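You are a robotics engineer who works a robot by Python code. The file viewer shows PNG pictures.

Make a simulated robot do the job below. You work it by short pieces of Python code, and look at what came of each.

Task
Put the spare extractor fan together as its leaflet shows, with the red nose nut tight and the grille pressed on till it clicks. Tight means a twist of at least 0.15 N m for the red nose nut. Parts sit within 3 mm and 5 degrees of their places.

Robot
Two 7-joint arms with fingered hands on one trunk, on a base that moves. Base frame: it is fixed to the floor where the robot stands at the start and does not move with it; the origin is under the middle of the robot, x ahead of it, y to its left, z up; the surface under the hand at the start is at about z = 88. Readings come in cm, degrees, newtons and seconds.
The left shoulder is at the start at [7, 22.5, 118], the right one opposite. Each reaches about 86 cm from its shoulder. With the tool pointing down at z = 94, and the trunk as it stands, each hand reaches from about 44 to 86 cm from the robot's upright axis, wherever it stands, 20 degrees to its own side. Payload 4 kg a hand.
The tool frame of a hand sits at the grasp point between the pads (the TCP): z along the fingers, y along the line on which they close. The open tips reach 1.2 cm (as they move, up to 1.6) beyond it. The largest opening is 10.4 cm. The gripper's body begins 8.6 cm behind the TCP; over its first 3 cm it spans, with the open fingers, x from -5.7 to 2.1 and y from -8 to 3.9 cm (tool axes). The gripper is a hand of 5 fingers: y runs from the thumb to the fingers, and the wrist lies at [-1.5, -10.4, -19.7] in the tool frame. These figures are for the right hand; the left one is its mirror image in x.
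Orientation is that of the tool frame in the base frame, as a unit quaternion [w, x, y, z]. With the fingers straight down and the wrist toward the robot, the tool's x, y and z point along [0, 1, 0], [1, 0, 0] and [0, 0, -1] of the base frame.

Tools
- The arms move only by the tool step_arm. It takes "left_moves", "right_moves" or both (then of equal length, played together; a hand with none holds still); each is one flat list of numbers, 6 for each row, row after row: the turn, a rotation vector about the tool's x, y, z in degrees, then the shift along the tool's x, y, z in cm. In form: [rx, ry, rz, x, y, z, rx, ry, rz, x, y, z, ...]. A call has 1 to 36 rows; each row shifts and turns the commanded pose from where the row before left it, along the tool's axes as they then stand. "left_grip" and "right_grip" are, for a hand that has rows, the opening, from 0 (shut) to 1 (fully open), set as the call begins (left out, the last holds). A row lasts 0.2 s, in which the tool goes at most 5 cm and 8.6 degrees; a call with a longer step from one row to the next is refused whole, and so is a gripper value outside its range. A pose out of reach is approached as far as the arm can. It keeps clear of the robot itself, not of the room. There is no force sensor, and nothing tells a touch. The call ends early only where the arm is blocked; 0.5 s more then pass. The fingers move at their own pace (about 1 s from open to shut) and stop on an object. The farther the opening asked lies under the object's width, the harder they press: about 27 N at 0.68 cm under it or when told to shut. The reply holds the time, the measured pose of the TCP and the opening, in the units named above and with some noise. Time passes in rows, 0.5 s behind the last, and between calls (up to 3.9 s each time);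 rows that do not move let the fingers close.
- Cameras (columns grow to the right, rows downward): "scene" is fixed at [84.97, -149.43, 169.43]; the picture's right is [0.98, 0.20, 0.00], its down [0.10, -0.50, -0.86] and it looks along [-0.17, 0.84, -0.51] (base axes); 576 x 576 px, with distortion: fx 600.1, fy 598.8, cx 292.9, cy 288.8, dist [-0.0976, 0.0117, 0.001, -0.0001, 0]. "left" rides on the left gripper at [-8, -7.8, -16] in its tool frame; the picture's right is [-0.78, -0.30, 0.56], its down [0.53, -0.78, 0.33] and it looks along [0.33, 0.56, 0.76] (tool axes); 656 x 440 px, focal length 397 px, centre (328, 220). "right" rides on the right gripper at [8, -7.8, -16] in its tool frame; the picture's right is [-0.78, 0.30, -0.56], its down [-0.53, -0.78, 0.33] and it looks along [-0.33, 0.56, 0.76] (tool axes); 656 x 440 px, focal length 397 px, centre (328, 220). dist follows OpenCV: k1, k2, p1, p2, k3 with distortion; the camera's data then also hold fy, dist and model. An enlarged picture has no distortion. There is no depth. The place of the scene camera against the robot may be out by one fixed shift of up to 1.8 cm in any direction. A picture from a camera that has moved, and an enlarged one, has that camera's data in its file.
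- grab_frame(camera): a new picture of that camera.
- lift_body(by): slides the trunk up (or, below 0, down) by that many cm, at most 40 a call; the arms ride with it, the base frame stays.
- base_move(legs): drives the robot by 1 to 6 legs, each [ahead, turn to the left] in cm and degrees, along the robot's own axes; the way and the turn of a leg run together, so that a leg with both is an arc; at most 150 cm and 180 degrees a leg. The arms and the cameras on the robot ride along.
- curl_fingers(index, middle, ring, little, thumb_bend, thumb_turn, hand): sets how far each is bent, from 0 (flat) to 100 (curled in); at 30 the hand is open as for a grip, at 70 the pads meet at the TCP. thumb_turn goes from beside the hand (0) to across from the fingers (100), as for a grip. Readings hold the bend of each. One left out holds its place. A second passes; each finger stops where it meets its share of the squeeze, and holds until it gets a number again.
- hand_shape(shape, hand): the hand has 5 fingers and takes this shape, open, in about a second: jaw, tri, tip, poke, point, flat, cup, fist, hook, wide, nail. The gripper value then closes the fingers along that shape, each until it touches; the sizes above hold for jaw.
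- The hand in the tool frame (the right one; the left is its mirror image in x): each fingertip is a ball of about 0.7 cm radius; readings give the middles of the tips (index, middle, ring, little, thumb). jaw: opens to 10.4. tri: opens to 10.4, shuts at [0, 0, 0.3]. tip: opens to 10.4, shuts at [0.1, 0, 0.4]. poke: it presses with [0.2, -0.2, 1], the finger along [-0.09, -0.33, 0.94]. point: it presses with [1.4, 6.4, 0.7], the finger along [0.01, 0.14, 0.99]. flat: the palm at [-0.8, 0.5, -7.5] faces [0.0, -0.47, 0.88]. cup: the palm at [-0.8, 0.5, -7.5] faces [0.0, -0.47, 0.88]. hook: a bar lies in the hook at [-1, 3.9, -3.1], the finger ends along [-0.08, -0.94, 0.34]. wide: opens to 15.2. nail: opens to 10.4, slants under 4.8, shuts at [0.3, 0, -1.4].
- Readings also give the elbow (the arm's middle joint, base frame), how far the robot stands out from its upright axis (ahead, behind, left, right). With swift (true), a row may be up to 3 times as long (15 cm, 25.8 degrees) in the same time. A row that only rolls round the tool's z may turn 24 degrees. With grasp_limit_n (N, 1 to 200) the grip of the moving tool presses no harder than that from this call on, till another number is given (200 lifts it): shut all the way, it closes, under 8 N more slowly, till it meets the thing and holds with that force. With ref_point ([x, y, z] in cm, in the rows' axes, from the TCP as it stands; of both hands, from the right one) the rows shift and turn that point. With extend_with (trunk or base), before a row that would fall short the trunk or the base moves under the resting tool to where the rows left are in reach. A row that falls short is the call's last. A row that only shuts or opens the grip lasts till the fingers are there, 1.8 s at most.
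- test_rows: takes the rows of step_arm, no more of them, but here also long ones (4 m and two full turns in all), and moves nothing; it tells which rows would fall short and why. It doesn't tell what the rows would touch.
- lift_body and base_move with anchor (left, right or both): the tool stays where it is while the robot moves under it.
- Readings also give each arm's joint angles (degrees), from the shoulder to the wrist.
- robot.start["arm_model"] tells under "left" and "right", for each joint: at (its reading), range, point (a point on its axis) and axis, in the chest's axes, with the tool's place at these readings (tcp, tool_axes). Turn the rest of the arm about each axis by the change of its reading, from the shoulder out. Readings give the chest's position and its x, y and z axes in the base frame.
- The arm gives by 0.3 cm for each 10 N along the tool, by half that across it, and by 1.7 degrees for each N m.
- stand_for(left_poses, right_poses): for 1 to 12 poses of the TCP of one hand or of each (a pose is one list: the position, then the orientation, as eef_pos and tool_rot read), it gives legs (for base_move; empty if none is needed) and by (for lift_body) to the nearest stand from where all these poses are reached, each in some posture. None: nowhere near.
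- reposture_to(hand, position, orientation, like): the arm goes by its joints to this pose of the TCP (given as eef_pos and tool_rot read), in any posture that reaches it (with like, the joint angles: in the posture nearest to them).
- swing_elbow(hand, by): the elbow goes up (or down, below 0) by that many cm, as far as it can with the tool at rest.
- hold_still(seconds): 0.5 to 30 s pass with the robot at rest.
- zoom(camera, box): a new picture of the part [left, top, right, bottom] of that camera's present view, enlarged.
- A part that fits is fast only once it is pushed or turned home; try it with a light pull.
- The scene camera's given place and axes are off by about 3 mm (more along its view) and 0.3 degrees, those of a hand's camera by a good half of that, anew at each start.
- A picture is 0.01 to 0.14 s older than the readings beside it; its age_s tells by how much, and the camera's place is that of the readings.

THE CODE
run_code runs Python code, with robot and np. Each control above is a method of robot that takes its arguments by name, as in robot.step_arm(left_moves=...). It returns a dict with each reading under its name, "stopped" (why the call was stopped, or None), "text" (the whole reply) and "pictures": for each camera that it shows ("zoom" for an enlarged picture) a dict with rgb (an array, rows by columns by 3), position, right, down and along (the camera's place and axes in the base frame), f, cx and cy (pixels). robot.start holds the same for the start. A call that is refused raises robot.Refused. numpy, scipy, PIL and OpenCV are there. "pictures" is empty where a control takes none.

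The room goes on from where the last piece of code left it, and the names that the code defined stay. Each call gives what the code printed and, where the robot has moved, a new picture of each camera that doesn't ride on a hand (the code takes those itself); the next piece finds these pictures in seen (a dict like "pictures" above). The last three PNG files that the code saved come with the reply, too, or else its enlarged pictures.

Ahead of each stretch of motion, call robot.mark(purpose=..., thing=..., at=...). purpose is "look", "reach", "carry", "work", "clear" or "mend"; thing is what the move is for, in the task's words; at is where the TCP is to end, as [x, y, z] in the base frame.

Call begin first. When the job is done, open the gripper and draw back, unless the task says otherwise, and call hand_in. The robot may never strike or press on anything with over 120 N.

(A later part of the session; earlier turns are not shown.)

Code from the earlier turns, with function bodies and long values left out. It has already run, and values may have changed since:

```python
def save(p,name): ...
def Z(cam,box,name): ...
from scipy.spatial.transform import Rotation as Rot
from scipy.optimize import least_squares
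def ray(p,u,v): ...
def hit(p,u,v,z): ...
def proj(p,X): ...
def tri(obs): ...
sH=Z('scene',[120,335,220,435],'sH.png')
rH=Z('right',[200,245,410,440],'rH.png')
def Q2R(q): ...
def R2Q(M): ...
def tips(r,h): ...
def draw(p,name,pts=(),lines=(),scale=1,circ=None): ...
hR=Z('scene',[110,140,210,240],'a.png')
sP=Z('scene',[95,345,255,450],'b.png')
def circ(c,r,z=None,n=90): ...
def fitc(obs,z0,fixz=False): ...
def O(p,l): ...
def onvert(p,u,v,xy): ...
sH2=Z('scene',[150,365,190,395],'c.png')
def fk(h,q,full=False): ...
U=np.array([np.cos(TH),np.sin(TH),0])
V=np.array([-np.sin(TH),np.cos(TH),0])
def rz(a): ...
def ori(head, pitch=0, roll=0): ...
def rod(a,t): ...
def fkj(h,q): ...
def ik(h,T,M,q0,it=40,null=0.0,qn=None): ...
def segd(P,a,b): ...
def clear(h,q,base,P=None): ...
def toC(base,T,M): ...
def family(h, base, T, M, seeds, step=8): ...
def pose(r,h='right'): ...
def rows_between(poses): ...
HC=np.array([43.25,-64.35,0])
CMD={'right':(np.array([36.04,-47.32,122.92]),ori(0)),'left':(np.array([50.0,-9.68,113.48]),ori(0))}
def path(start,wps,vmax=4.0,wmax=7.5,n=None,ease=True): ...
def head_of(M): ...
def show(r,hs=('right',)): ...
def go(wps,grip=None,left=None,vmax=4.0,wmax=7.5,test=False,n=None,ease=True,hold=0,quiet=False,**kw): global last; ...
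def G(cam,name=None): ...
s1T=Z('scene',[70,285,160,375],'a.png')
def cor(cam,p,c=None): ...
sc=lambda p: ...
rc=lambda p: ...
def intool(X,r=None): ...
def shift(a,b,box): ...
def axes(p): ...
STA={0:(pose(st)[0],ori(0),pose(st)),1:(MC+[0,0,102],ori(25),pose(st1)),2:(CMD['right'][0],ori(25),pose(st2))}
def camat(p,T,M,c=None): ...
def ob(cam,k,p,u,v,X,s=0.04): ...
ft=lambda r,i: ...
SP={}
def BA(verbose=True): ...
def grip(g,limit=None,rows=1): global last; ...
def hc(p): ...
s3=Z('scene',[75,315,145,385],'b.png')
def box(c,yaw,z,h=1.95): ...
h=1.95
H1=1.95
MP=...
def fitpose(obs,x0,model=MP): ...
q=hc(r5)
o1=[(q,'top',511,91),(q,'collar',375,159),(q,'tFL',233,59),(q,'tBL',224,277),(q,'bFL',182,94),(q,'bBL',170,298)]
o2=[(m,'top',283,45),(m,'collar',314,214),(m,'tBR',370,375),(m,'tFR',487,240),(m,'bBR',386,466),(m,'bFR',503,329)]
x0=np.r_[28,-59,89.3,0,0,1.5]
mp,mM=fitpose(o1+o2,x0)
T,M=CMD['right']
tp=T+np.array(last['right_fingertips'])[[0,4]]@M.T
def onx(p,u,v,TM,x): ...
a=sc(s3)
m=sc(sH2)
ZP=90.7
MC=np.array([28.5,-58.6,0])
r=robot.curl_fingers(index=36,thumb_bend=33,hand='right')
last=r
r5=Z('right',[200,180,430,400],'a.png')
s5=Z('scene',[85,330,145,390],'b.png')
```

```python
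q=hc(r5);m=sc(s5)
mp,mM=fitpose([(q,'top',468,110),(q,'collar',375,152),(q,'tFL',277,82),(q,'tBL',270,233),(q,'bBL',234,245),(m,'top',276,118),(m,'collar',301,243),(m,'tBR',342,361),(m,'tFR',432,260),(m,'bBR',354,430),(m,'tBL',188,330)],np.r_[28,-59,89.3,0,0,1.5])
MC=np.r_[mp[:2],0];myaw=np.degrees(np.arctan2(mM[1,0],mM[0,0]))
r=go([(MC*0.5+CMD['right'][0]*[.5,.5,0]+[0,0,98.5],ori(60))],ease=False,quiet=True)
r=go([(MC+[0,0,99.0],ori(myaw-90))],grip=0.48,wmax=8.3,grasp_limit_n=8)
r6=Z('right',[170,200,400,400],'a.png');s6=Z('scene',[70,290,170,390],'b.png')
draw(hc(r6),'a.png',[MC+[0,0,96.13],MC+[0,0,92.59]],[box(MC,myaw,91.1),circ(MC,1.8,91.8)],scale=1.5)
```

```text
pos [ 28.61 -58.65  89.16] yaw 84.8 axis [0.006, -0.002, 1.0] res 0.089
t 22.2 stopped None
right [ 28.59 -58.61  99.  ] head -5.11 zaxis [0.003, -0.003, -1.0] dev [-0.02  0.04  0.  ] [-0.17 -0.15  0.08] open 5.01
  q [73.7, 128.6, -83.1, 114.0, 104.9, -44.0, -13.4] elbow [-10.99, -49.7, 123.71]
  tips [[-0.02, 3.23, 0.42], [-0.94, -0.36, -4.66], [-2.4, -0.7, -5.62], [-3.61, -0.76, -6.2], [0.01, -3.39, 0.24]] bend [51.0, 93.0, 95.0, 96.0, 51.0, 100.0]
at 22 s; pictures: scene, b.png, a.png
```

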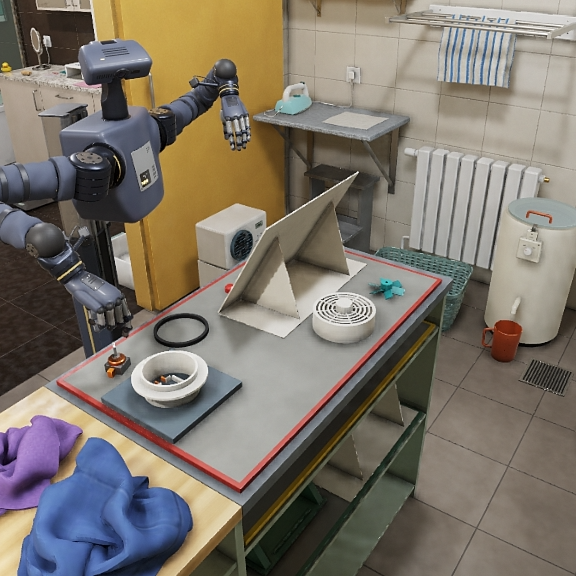

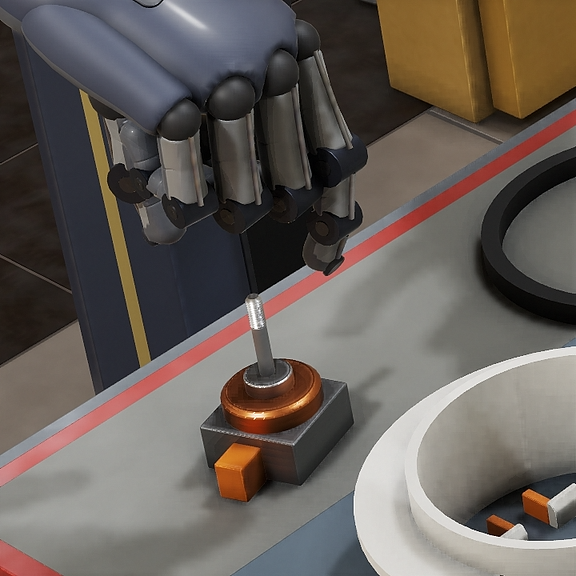

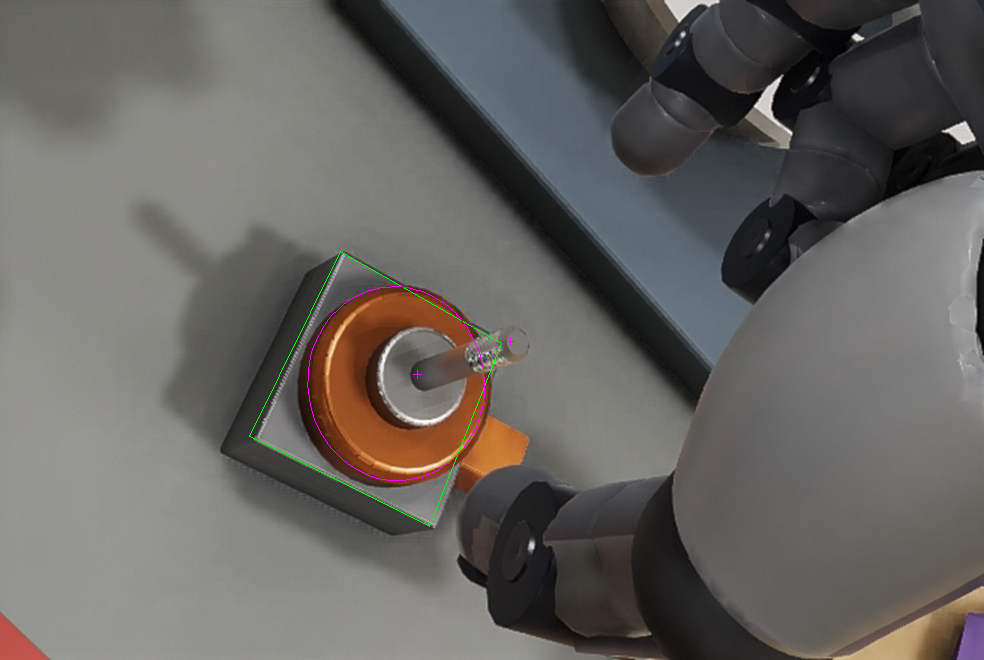

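```python
q=hc(r6);c1=hit(q,514/1.5,344/1.5,96.13);c2=hit(q,422/1.5,377/1.5,92.59);print(c1,c2)
MC=np.r_[(c1[:2]+c2[:2])/2,0];Mg=ori(myaw-90)
r=go([(MC+[0,0,92.05]-0.1*Mg[:,0],Mg)],vmax=2.2)
r7=Z('right',[230,190,440,390],'a.png');s7=Z('scene',[85,330,145,390],'b.png')
draw(hc(r7),'a.png',[MC+[0,0,96.13],MC+[0,0,92.59]],[box(MC,myaw,91.1),circ(MC,1.8,91.8)],scale=1.5)
```

```text
[ 28.6  -58.73  96.13] [ 28.61 -58.76  92.59]
t 23.6 stopped None
right [ 28.44 -58.89  91.91] head -4.94 zaxis [0.003, -0.0, -1.0] dev [-0.15 -0.05 -0.14] [-0.01 -0.16  0.24] open 5.01
  q [75.4, 125.3, -96.5, 112.2, 100.3, -33.2, -14.9] elbow [-9.97, -50.7, 122.35]
  tips [[-0.02, 3.23, 0.42], [-0.94, -0.36, -4.66], [-2.4, -0.7, -5.62], [-3.61, -0.76, -6.2], [0.01, -3.39, 0.24]] bend [51.0, 93.0, 95.0, 96.0, 51.0, 100.0]
at 24 s; pictures: scene, b.png, a.png
```

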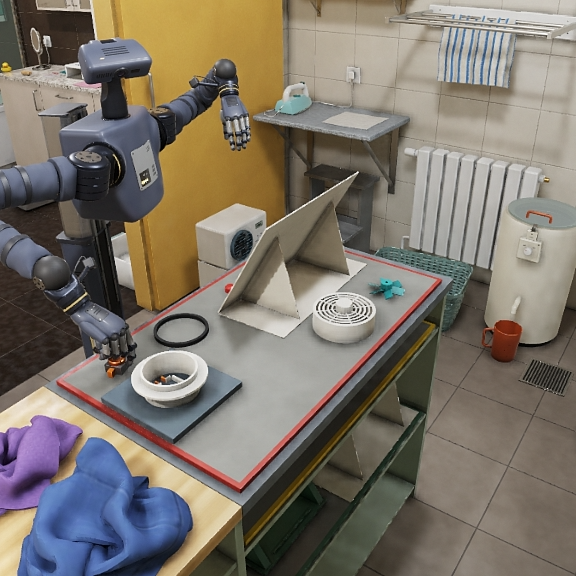

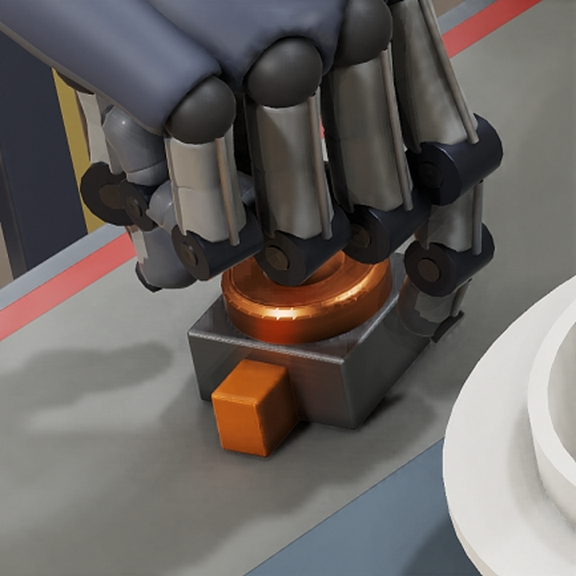

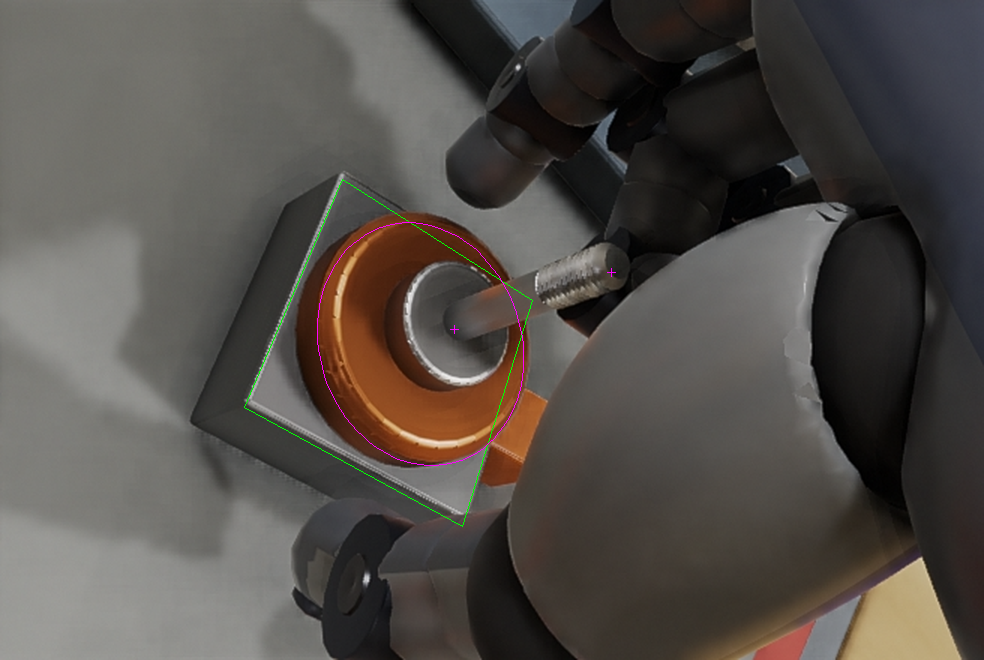

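```python
r=grip(0.0,8)
r7=Z('right',[230,190,440,390],'a.png');s7=Z('scene',[85,330,145,390],'b.png')
draw(hc(r7),'a.png',[MC+[0,0,96.13],MC+[0,0,92.59]],[box(MC,myaw,91.1),circ(MC,1.8,91.8)],scale=1.5)
```

```text
t 24.9 stopped None
right [ 28.44 -58.91  91.94] head -4.94 zaxis [0.003, -0.003, -1.0] dev [-0.15 -0.07 -0.11] [-0.17 -0.15  0.24] open 3.51
  q [75.3, 125.3, -96.5, 112.2, 100.3, -33.2, -14.9] elbow [-9.97, -50.7, 122.35]
  tips [[0.0, 2.35, 0.39], [-0.93, -0.39, -5.0], [-2.52, -0.67, -5.65], [-3.56, -0.81, -6.42], [-0.02, -2.42, 0.29]] bend [57.0, 95.0, 96.0, 98.0, 57.0, 100.0]
at 25 s; pictures: scene, b.png, a.png
```

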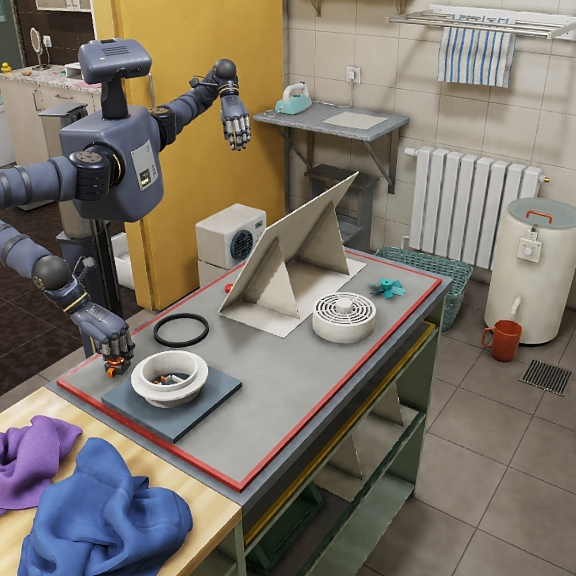

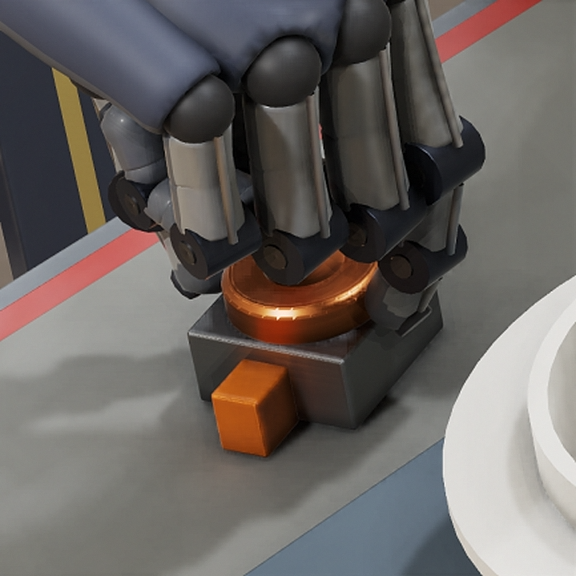

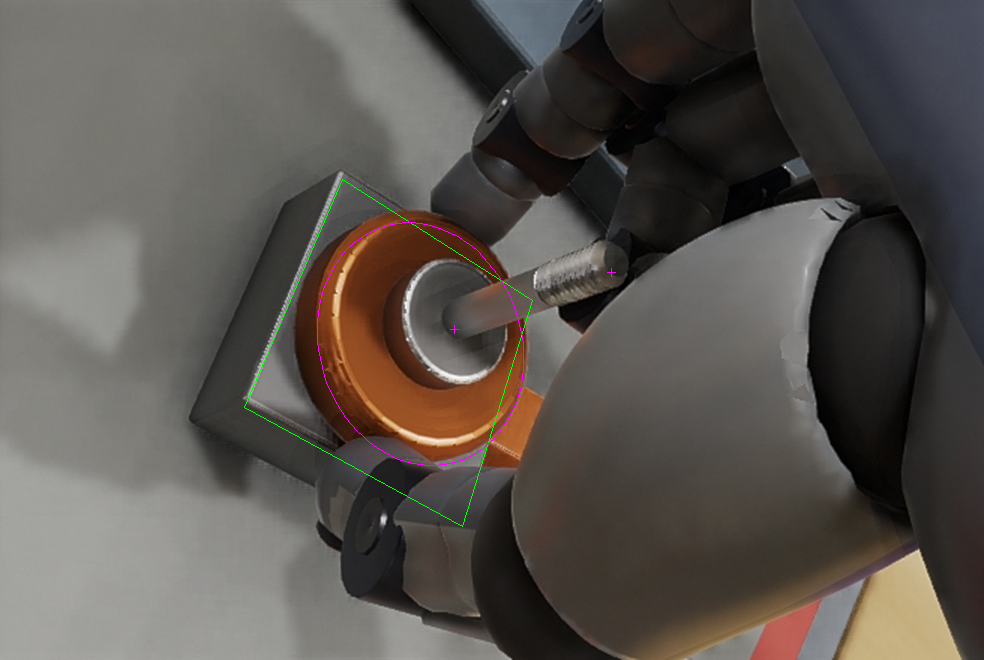

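```python
robot.mark(purpose='carry',thing='motor',at=[43.4,-64.55,93.6])
r=go([(CMD['right'][0]+[0,0,2.5],Mg)],n=3)
r8=Z('right',[230,190,440,390],'a.png');s8=Z('scene',[85,320,155,390],'b.png')
draw(hc(r8),'a.png',[MC+[0,0,98.63],MC+[0,0,95.09]],[box(MC,myaw,93.6),circ(MC,1.8,94.3)],scale=1.5)
```

```text
t 26.0 stopped None
right [ 28.68 -58.8   94.34] head -5.11 zaxis [0.003, -0.0, -1.0] dev [ 0.09  0.04 -0.21] [-0.01 -0.16  0.08] open 3.17
  q [74.8, 126.4, -91.8, 113.0, 101.6, -37.0, -14.1] elbow [-10.16, -50.42, 122.86]
  tips [[0.0, 2.35, 0.39], [-0.9, -0.31, -5.76], [-2.56, -0.74, -6.5], [-3.65, -0.64, -7.01], [-0.02, -2.42, 0.29]] bend [57.0, 100.0, 100.0, 100.0, 58.0, 100.0]
at 26 s; pictures: scene, b.png, a.png
```

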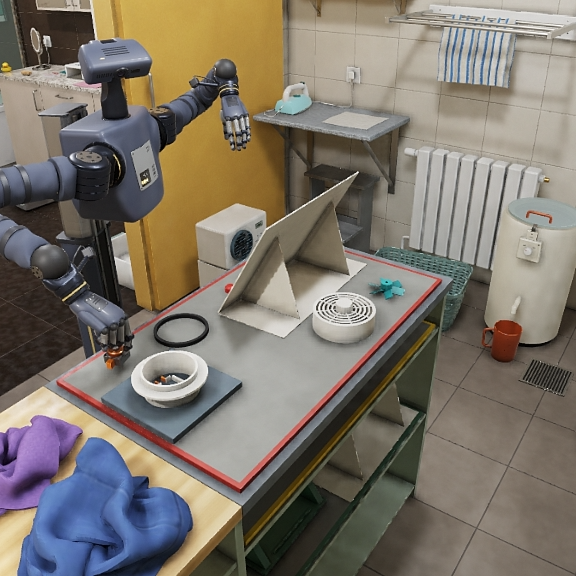

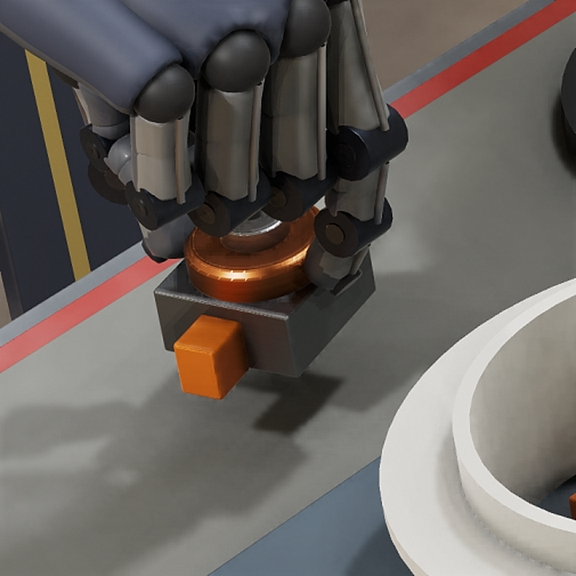

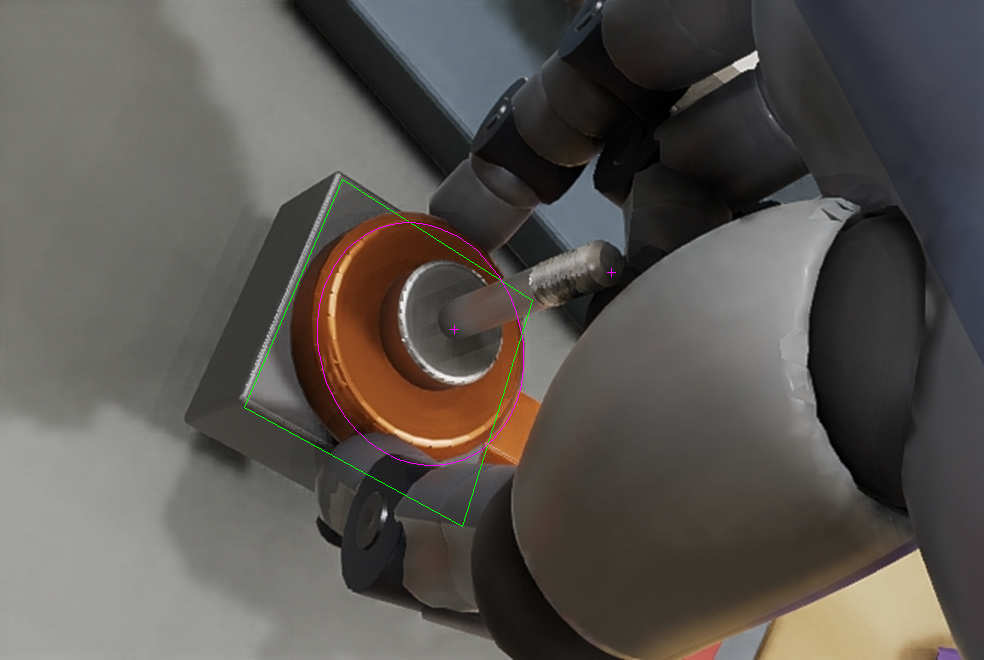

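```python
HC=np.array([43.43,-64.56,0])
r=go([(MC+[1.0,-0.4,100],ori(-20)),(HC+[-6,2.2,102],ori(-66)),(HC+[0,0,100.5],ori(-112.9))],wmax=8.0)
r9=Z('right',[150,190,440,420],'a.png');s9=Z('scene',[125,305,225,405],'b.png')
STA[9]=(*CMD['right'],pose(last))
```

```text
t 29.4 stopped None
right [ 43.41 -64.53 100.46] head -113.32 zaxis [0.001, 0.004, -1.0] dev [-0.02  0.03 -0.04] [ 0.22 -0.05 -0.42] open 3.09
  q [58.9, 76.2, -47.0, 83.1, 45.0, -115.1, 104.7] elbow [15.57, -54.21, 114.52]
  tips [[0.0, 2.35, 0.39], [-0.87, -0.17, -5.85], [-2.43, -0.43, -6.48], [-3.66, -0.57, -7.12], [-0.02, -2.42, 0.29]] bend [57.0, 100.0, 100.0, 100.0, 58.0, 100.0]
at 29 s; pictures: scene, a.png, b.png
```

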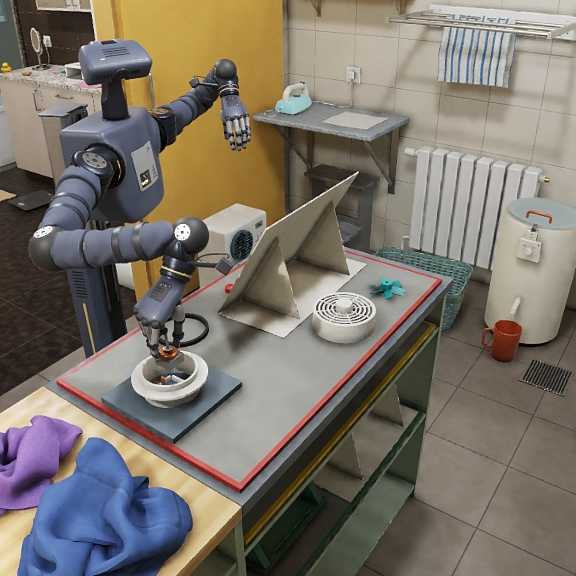

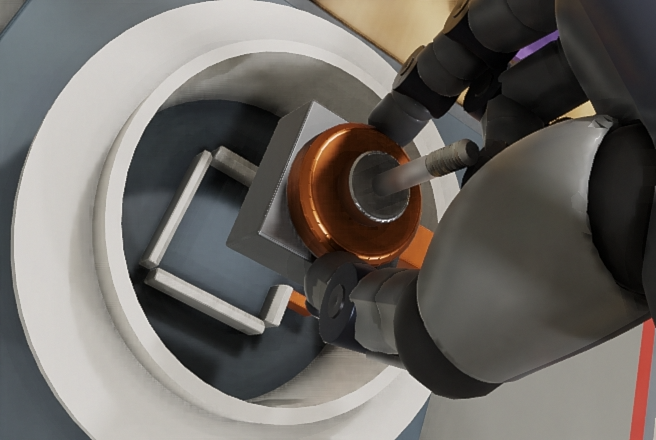

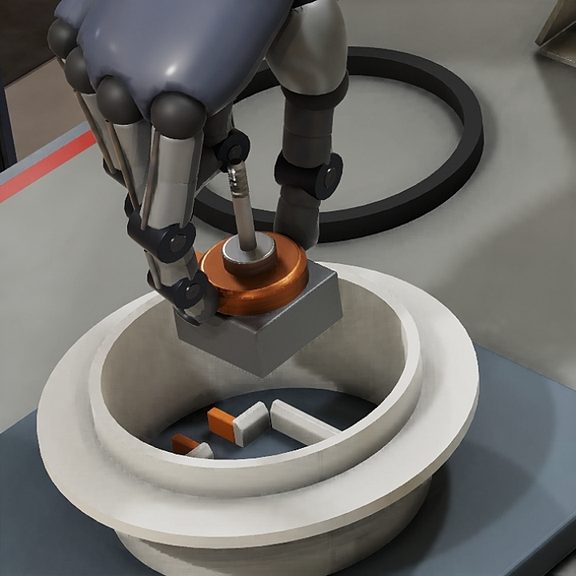

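```python
r9b=Z('right',[185,235,365,385],'a.png');s9b=Z('scene',[145,332,200,387],'b.png')
draw(hc(r9b),'a.png',[],[box(HC,-22.9,90.7,2.08),box(HC,-22.9,91.34,2.08),circ(HC,5.17,96.2)],scale=2)
draw(sc(s9b),'b.png',[],[box(HC,-22.9,90.7,2.08),box(HC,-22.9,91.34,2.08),circ(HC,5.17,96.2)],scale=2)
```

```text
at 29 s; pictures: a.png, b.png
```

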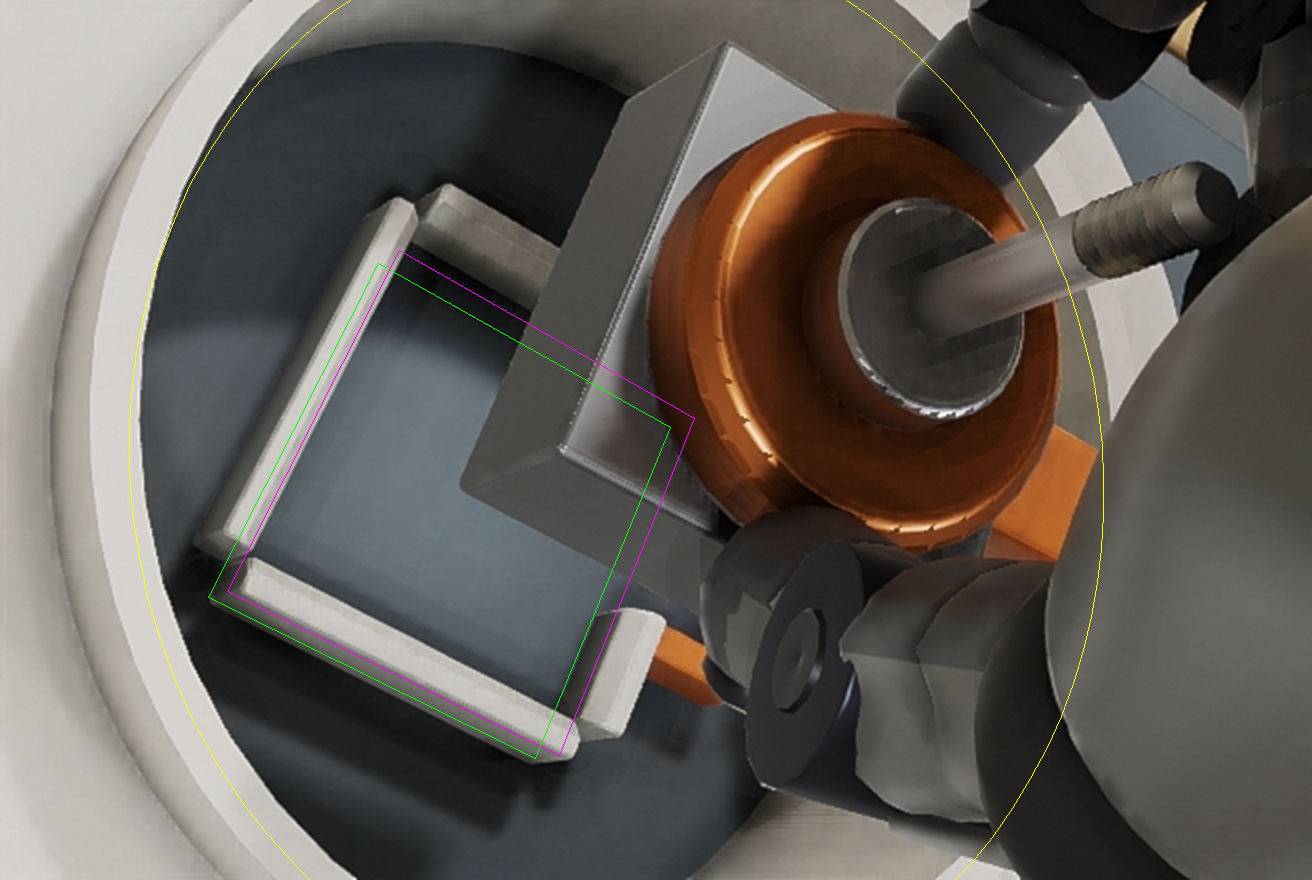

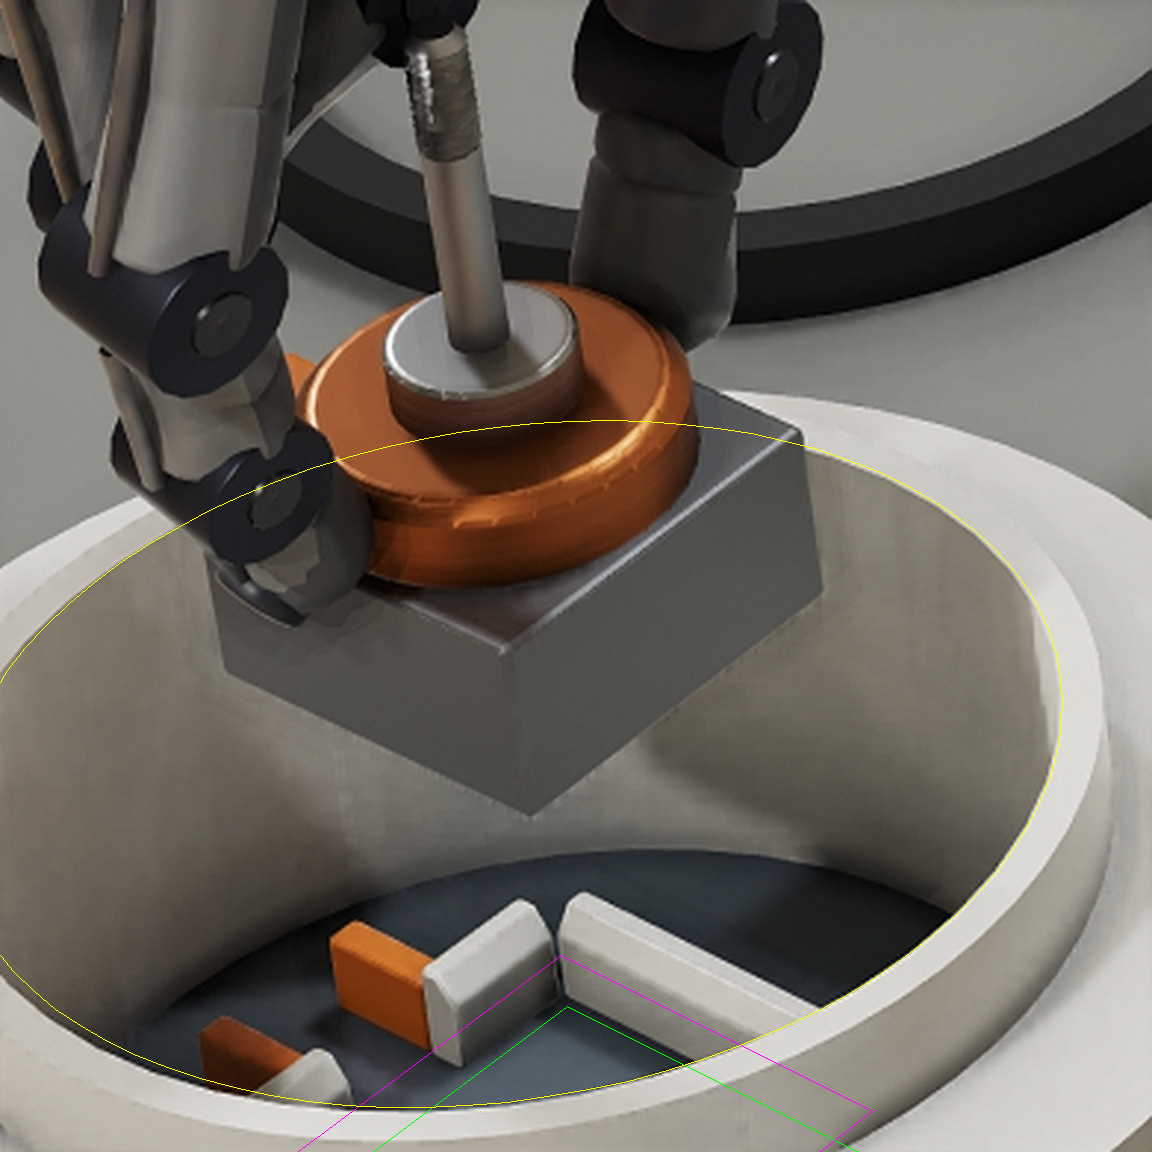

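```python
from scipy.ndimage import map_coordinates,gaussian_filter
def edges(q,P3,pol=0,w=10,thr=4,chan=None):
    # P3: polyline of 3D points (ccw circle); returns edge pixels near its projection; pol>0: brighter on the outer side
    im=np.asarray(q['rgb'],np.float32);im=im.mean(2) if chan is None else im@np.array(chan,np.float32);im=gaussian_filter(im,0.8)
    uv=proj(q,P3);c=uv.mean(0);out=[]
    for i in range(1,len(uv)-1):
        t=uv[i+1]-uv[i-1];n=np.array([t[1],-t[0]])/np.linalg.norm(t)
        if n@(uv[i]-c)<0:n=-n
        s=np.arange(-w,w+.01,.25);pp=uv[i]+s[:,None]*n
        if pp.min()<2 or pp[:,0].max()>im.shape[1]-3 or pp[:,1].max()>im.shape[0]-3: continue
        g=np.gradient(map_coordinates(im,[pp[:,1],pp[:,0]],order=1),.25);g=np.abs(g) if pol==0 else g*pol
        j=np.argmax(g)
        if g[j]>thr and 0<j<len(s)-1: out.append(pp[j])
    return np.array(out)
def rfit(q,uv,z,r=None,c0=None):
    P=np.array([hit(q,u,v,z)[:2] for u,v in uv]);c0=P.mean(0) if c0 is None else np.array(c0[:2])
    s=least_squares(lambda x:np.linalg.norm(P-x[:2],axis=1)-(x[2] if r is None else r),np.r_[c0,np.linalg.norm(P-c0,axis=1).mean()],loss='cauchy',f_scale=0.02)
    return s.x,np.mean(np.abs(s.fun)<0.04),len(P)
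sH3=sc(sH)
e=edges(sH3,circ(HC,5.17,96.2,120),1,6);print('scene rim in',rfit(sH3,e,96.2,c0=HC))
e=edges(sH3,circ(HC,7.5,94.95,120),-1,6);print('scene flange',rfit(sH3,e,94.95,c0=HC))
for nm,q in (('cmd',hc(r9)),('meas',camat(r9,*pose(last)))):
    e=edges(q,circ(HC,5.17,96.2,120),1,10);print(nm,'rim in',rfit(q,e,96.2,c0=HC))
    e=edges(q,circ(HC,7.5,94.95,120),-1,12);print(nm,'flange',rfit(q,e,94.95,c0=HC))
    q=camat(r9b,*(CMD['right'] if nm=='cmd' else pose(last)))
    W=np.array([hit(q,u/2,v/2,91.8) for u,v in [(398,198),(224,528),(244,572),(567,742),(445,186),(617,735),(666,622)]]);print(((W-HC)@np.array([U,V]).T).round(2).tolist())
    m=sc(s9b)
    o1=[(q,'top',1216/2,196/2),(q,'collar',934/2,307/2),(q,'tFR',729/2,42/2),(q,'tFL',561/2,448/2),(q,'bFL',460/2,489/2),(q,'bFR',624/2,101/2)]
    o2=[(m,'top',438/2,36/2),(m,'collar',481/2,334/2),(m,'tFR',505/2,652/2),(m,'tFL',803/2,433/2),(m,'bFR',531/2,818/2),(m,'bFL',823/2,592/2),(m,'bBR',226/2,670/2)]
    mp,mM=fitpose(o1+o2,np.r_[43.4,-64.5,97.6,0,0,-0.4]);print('offset uv',(mp-HC)@np.array([U,V]).T)
W=np.array([hit(sc(s9b),u/2,v/2,91.8) for u,v in [(580,892),(519,899),(423,968)]]);print(((W-HC)@np.array([U,V]).T).round(2).tolist())
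```

```text
scene rim in (array([ 43.37, -64.6 ,   5.18]), np.float64(0.9661016949152542), 118)
scene flange (array([ 43.41, -64.66,   7.48]), np.float64(0.8888888888888888), 117)
cmd rim in (array([ 43.33, -64.86,   5.22]), np.float64(0.9178082191780822), 73)
cmd flange (array([ 43.36, -64.81,   7.58]), np.float64(0.7241379310344828), 58)
[[2.46, -2.44], [2.51, 1.65], [2.12, 1.95], [-1.93, 2.03], [2.04, -2.85], [-2.45, 1.73], [-2.51, 0.38]]
pos [ 43.75 -64.64  97.73] yaw -22.3 axis [-0.007, -0.013, 1.0] res 0.081
offset uv [0.32 0.05]
meas rim in (array([ 43.34, -64.8 ,   5.2 ]), np.float64(0.9484536082474226), 97)
meas flange (array([ 43.38, -64.79,   7.51]), np.float64(0.7241379310344828), 58)
[[2.42, -2.38], [2.5, 1.69], [2.1, 1.99], [-1.94, 2.1], [2.0, -2.79], [-2.46, 1.8], [-2.53, 0.46]]
pos [ 43.74 -64.61  97.71] yaw -22.5 axis [-0.007, -0.015, 1.0] res 0.076
offset uv [0.3  0.08]
[[-2.17, 2.51], [-2.59, 2.09], [-2.61, 0.79]]
at 29 s; pictures: none, as the robot has not moved
```

```python
HC=np.array([43.39,-64.63,0])
q=camat(r9b,pose(last)[0]+[0.05,0.17,0],pose(last)[1])
o1=[(q,)+o[1:] for o in o1]
mp,mM=fitpose(o1+o2,np.r_[43.4,-64.5,97.6,0,0,-0.4]);print('offset',mp-HC)
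MinT=((mp-(pose(last)[0]+[0.05,0.17,0]))@pose(last)[1],pose(last)[1].T@mM);print('motor in tool',MinT[0])
Mp=ori(-113.3)
tg=HC+[0,0,92.3]-Mp@MinT[0];print(tg)
go([(tg,Mp)],test=True)
r=go([(np.r_[tg[:2],98.5],Mp),(tg,Mp)],vmax=2)
r10=Z('right',[150,190,440,420],'a.png');s10=Z('scene',[135,335,205,405],'b.png')
```

```text
pos [ 43.69 -64.48  97.59] yaw -22.5 axis [-0.009, -0.014, 1.0] res 0.062
offset [ 0.3   0.15 97.59]
motor in tool [0.26 0.02 2.87]
[ 43.16 -64.5   95.17]
3 every row is in reach
right fingertips at the last pose, as now bent (base frame): [[42.2, -66.6, 94.8], [42.3, -63.9, 101.1], [41.0, -63.0, 101.7], [39.9, -62.5, 102.3], [44.0, -62.3, 94.9]]
t 31.4 stopped None
right [ 43.02 -64.53  94.94] head -112.96 zaxis [-0.004, 0.003, -1.0] dev [-0.14 -0.03 -0.23] [0.16 0.2  0.34] open 3.09
  q [51.4, 77.2, -48.3, 84.3, 47.4, -108.3, 110.2] elbow [14.55, -54.42, 113.57]
  tips [[0.0, 2.35, 0.39], [-0.87, -0.17, -5.85], [-2.43, -0.43, -6.48], [-3.66, -0.57, -7.12], [-0.02, -2.42, 0.29]] bend [57.0, 100.0, 100.0, 100.0, 58.0, 100.0]
at 31 s; pictures: scene, a.png, b.png
```

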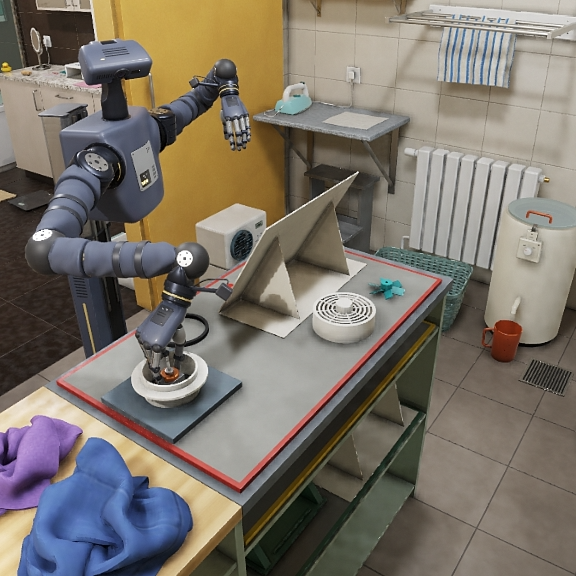

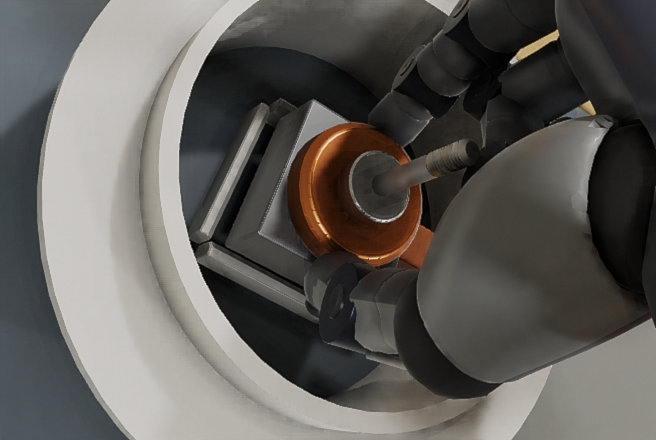

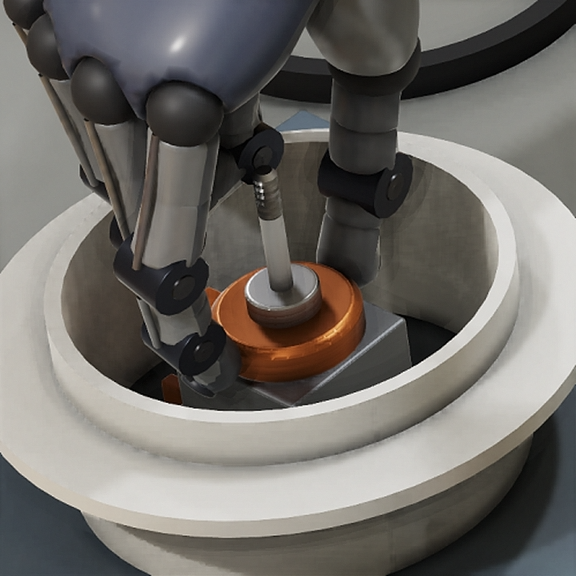

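```python
def hfix(p,TM=None,z=96.2,r=5.18,w=12):
    # hand camera whose xy (and z by the radius) is tied to the housing's inner rim
    T,M=TM or CMD['right'];T=T.copy()
    for it in range(3):
        q=camat(p,T,M);e=edges(q,circ(HC,r,z,160),1,w if it==0 else 5)
        x,fr,n=rfit(q,e,z,c0=HC)
        x2,fr2,n=rfit(q,e,z,r=r,c0=HC);T[:2]+=HC[:2]-x2[:2]
    print('rim fit',x,round(fr2,2),n,'hand offset',T-CMD['right'][0]);return T,M
TM=hfix(r10,pose(last));q=camat(r10,*TM);m=sc(s10)
o1=[(q,'top',470,152),(q,'collar',379,185),(q,'tFR',315,99),(q,'tFL',259,233),(q,'bFL',226,245)]
o2=[(m,'top',263,174),(m,'collar',282,286),(m,'tFL',405,319)]
mp,mM=fitpose(o1+o2,np.r_[43.4,-64.5,92.3,0,0,-0.4]);print('offset',mp-HC)
print('by in-hand pose',TM[0]+TM[1]@MinT[0]-HC)
```

```text
rim fit [ 43.39 -64.63   5.18] 0.91 76 hand offset [-0.13  0.16 -0.23]
pos [ 43.28 -64.42  92.14] yaw -22.5 axis [-0.005, -0.015, 1.0] res 0.056
offset [-0.11  0.21 92.14]
by in-hand pose [-0.14  0.17 92.07]
at 31 s; pictures: none, as the robot has not moved
```

```python
t0_=CMD['right'][0]+[0.12,-0.17,0]
r=go([(t0_+[0,0,-0.1],Mp),(np.r_[t0_[:2],93.45],Mp)],vmax=0.5)
r11=Z('right',[150,190,440,420],'a.png');s11=Z('scene',[135,335,205,405],'b.png')
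TM=hfix(r11,pose(last))
draw(sc(s11),'b.png',[HC+[0,0,90.7+6.98],HC+[0,0,90.7+3.44]],[box(HC,-22.9,92.65),circ(HC,5.18,96.2)],scale=1.5)
draw(camat(r11,*TM),'a.png',[HC+[0,0,90.7+6.98],HC+[0,0,90.7+3.44]],[box(HC,-22.9,92.65),circ(HC,5.18,96.2)],scale=1.5)
```

```text
t 32.9 stopped None
right [ 43.11 -64.66  93.75] head -112.96 zaxis [-0.002, 0.002, -1.0] dev [-0.17  0.01  0.3 ] [0.14 0.09 0.34] open 3.12
  q [50.0, 76.6, -49.0, 83.0, 47.2, -106.1, 111.0] elbow [14.93, -54.34, 113.24]
  tips [[0.0, 2.35, 0.39], [-0.87, -0.17, -5.85], [-2.43, -0.43, -6.48], [-3.66, -0.57, -7.12], [-0.06, -2.35, 0.3]] bend [57.0, 100.0, 100.0, 100.0, 58.0, 100.0]
rim fit [ 43.36 -64.66   5.22] 0.92 73 hand offset [-0.05  0.16  0.3 ]
at 33 s; pictures: scene, b.png, a.png
```

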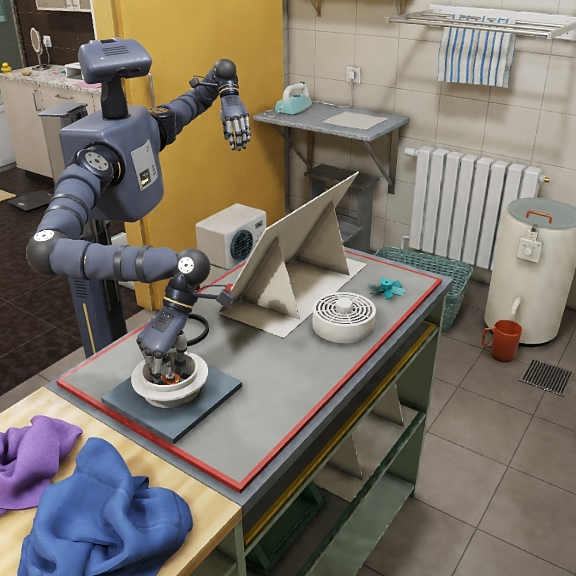

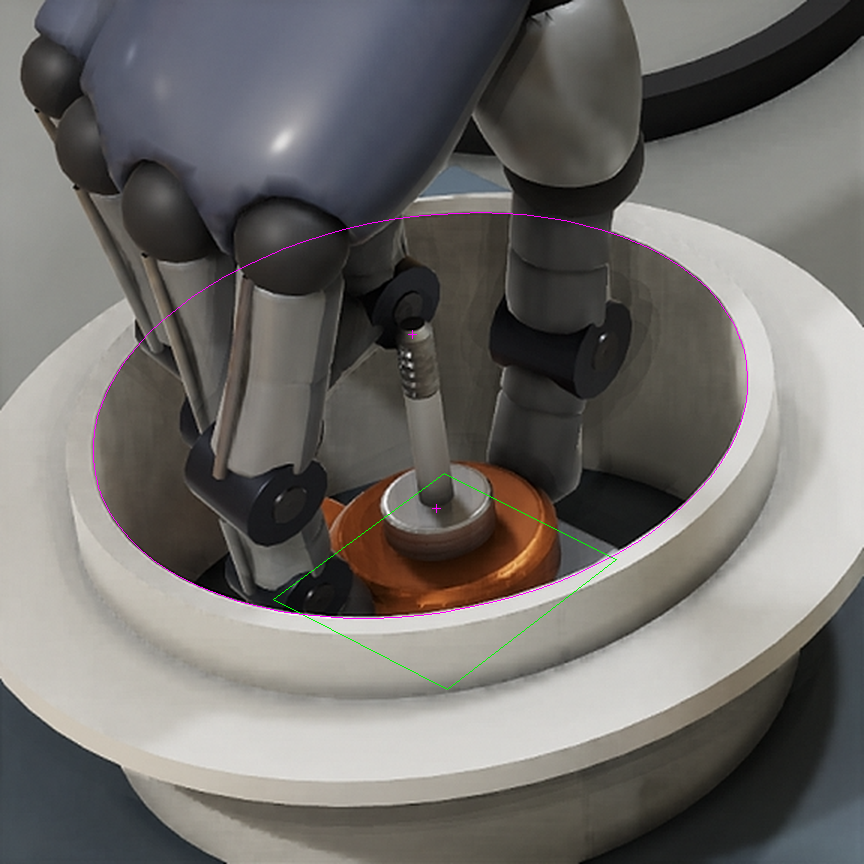

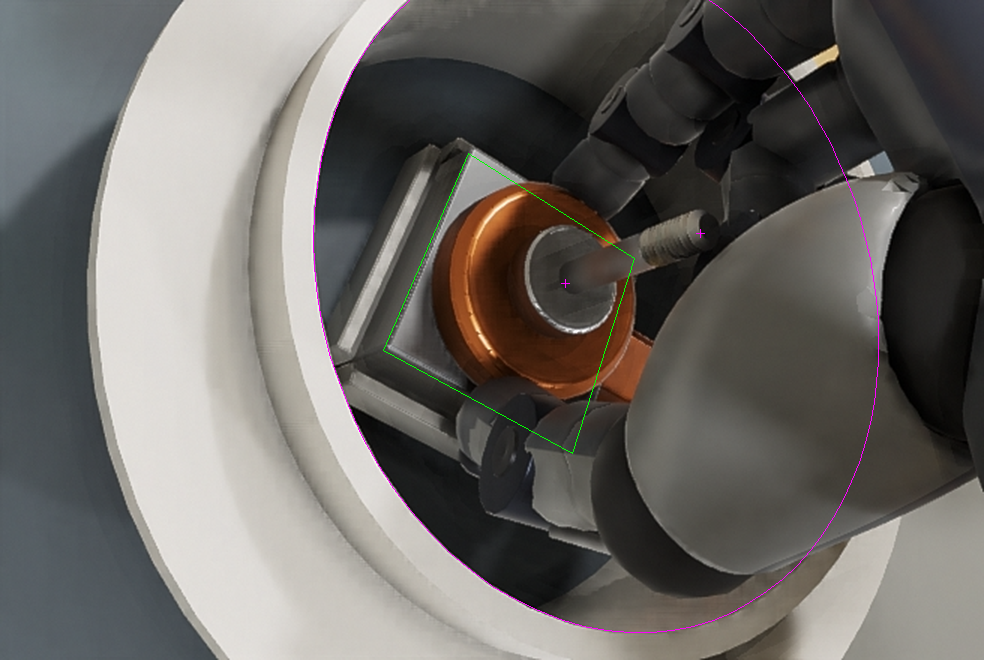

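```python
robot.mark(purpose='work',thing='motor',at=[43.28,-64.67,93.5])
r=go([(np.r_[t0_[:2],92.85],Mp)],n=4,ease=False,grip=0.0,grasp_limit_n=22)
r12=Z('right',[150,190,440,420],'a.png');s12=Z('scene',[135,335,205,405],'b.png')
TM=hfix(r12,pose(last))
draw(sc(s12),'b.png',[HC+[0,0,90.7+6.98],HC+[0,0,90.7+3.44]],[box(HC,-22.9,92.65),circ(HC,5.18,96.2)],scale=1.5)
draw(camat(r12,*TM),'a.png',[HC+[0,0,90.7+6.98],HC+[0,0,90.7+3.44]],[box(HC,-22.9,92.65),circ(HC,5.18,96.2)],scale=1.5)
```

```text
t 34.2 stopped None
right [ 42.84 -64.57  93.76] head -114.13 zaxis [-0.001, -0.012, -1.0] dev [-0.44  0.1   0.91] [-0.7   0.03 -0.83] open 3.22
  q [49.7, 76.2, -49.1, 82.9, 46.6, -106.6, 112.2] elbow [14.7, -54.19, 113.26]
  tips [[1.11, 1.85, 0.3], [-0.91, -0.36, -5.87], [-2.47, -0.44, -6.55], [-3.66, -0.57, -7.12], [0.05, -2.35, 0.3]] bend [60.0, 100.0, 100.0, 100.0, 58.0, 100.0]
rim fit [ 43.33 -64.68   5.24] 0.81 80 hand offset [-0.27  0.24  0.91]
at 34 s; pictures: scene, b.png, a.png
```

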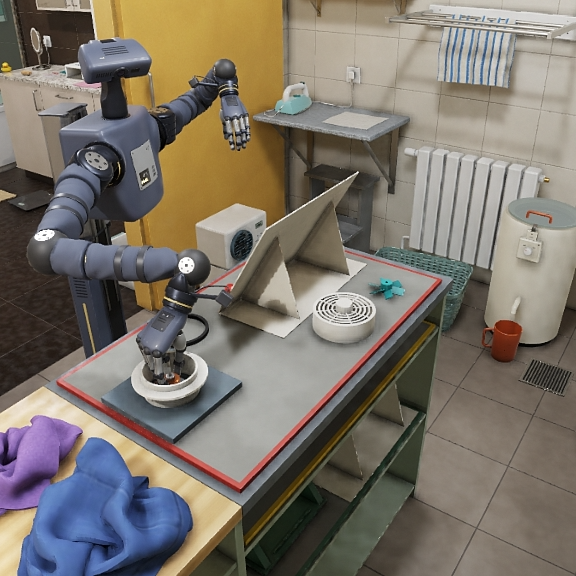

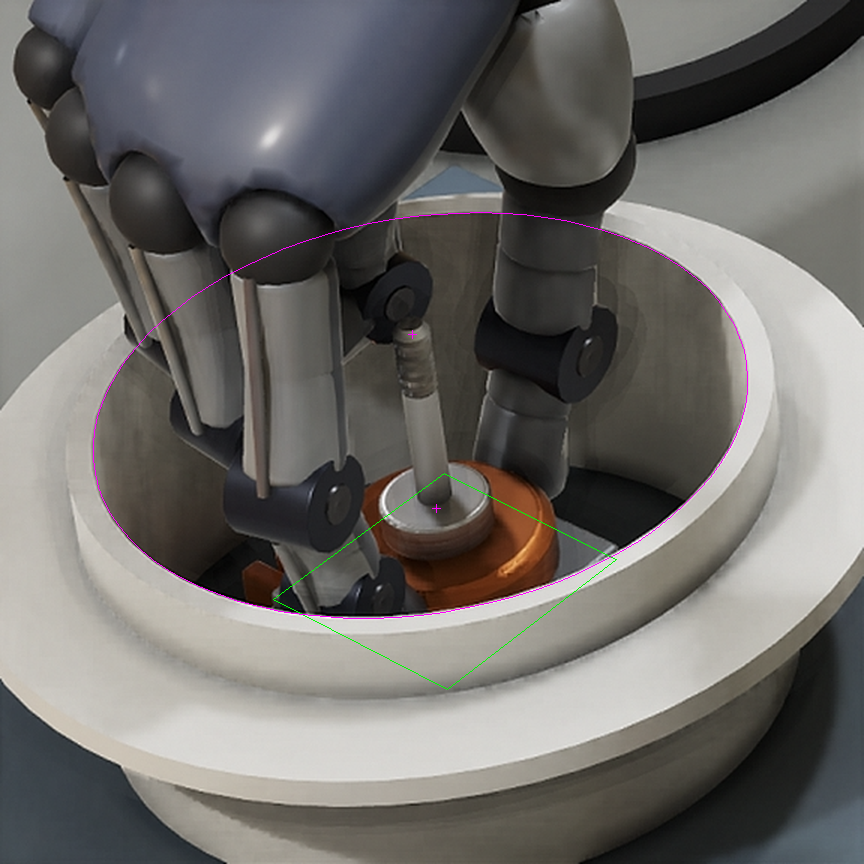

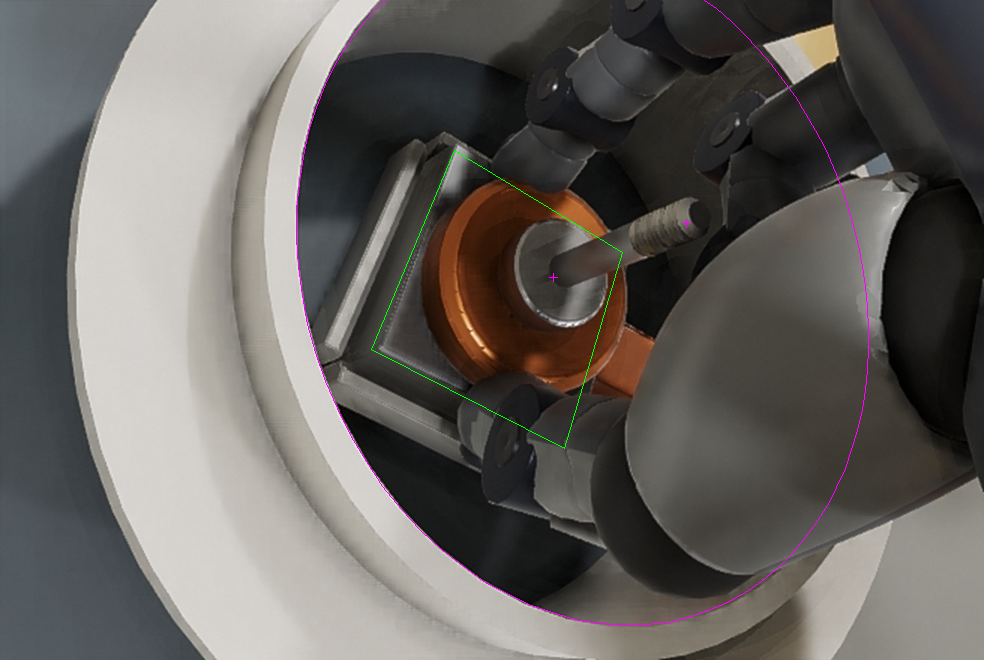

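```python
m=sc(s9b)
fl=[(135,1028),(300,925),(450,872),(650,849),(800,862),(950,908)]
for z in (90.6,90.7,90.8,90.9,91.0): print(z,[round(float(np.linalg.norm(hit(m,u/2,v/2,z)[:2]-HC[:2])),2) for u,v in fl])
m=sc(sP)
for z in (90.7,90.9):
    P4=np.array([hit(m,529,227,z),hit(m,281,110,z),hit(m,23,288,z),hit(m,286,434,z)]);print(z,P4.mean(0),np.linalg.norm(P4-np.roll(P4,1,0),axis=1))
m=sc(s12);print('top',onvert(m,411/1.5,327/1.5,HC),'collar',onvert(m,434/1.5,498/1.5,HC))
q=camat(r12,*TM)
print(tri([(m,411/1.5,327/1.5),(q,699/1.5,215/1.5)]),tri([(m,434/1.5,498/1.5),(q,564/1.5,272/1.5)]))
a=Z('right',[230,250,330,360],'a.png');b=Z('scene',[135,345,175,385],'b.png')
```

```text
90.6 [5.46, 5.5, 5.55, 5.52, 5.5, 5.51]
90.7 [5.37, 5.38, 5.42, 5.39, 5.39, 5.43]
90.8 [5.28, 5.26, 5.29, 5.27, 5.28, 5.34]
90.9 [5.19, 5.15, 5.17, 5.15, 5.17, 5.26]
91.0 [5.1, 5.03, 5.04, 5.02, 5.06, 5.18]
90.7 [ 43.42 -64.51  90.7 ] [19.8  19.75 20.08 19.87]
90.9 [ 43.53 -64.73  90.9 ] [19.75 19.7  20.03 19.82]
top [ 43.38 -64.63  97.83] collar [ 43.38 -64.63  94.34]
(array([ 43.38, -64.69,  97.91]), [0.03875847454729642, 0.038758474547296105]) (array([ 43.38, -64.67,  94.39]), [0.03002298969093259, 0.03002298969093835])
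at 34 s; pictures: a.png, b.png
```

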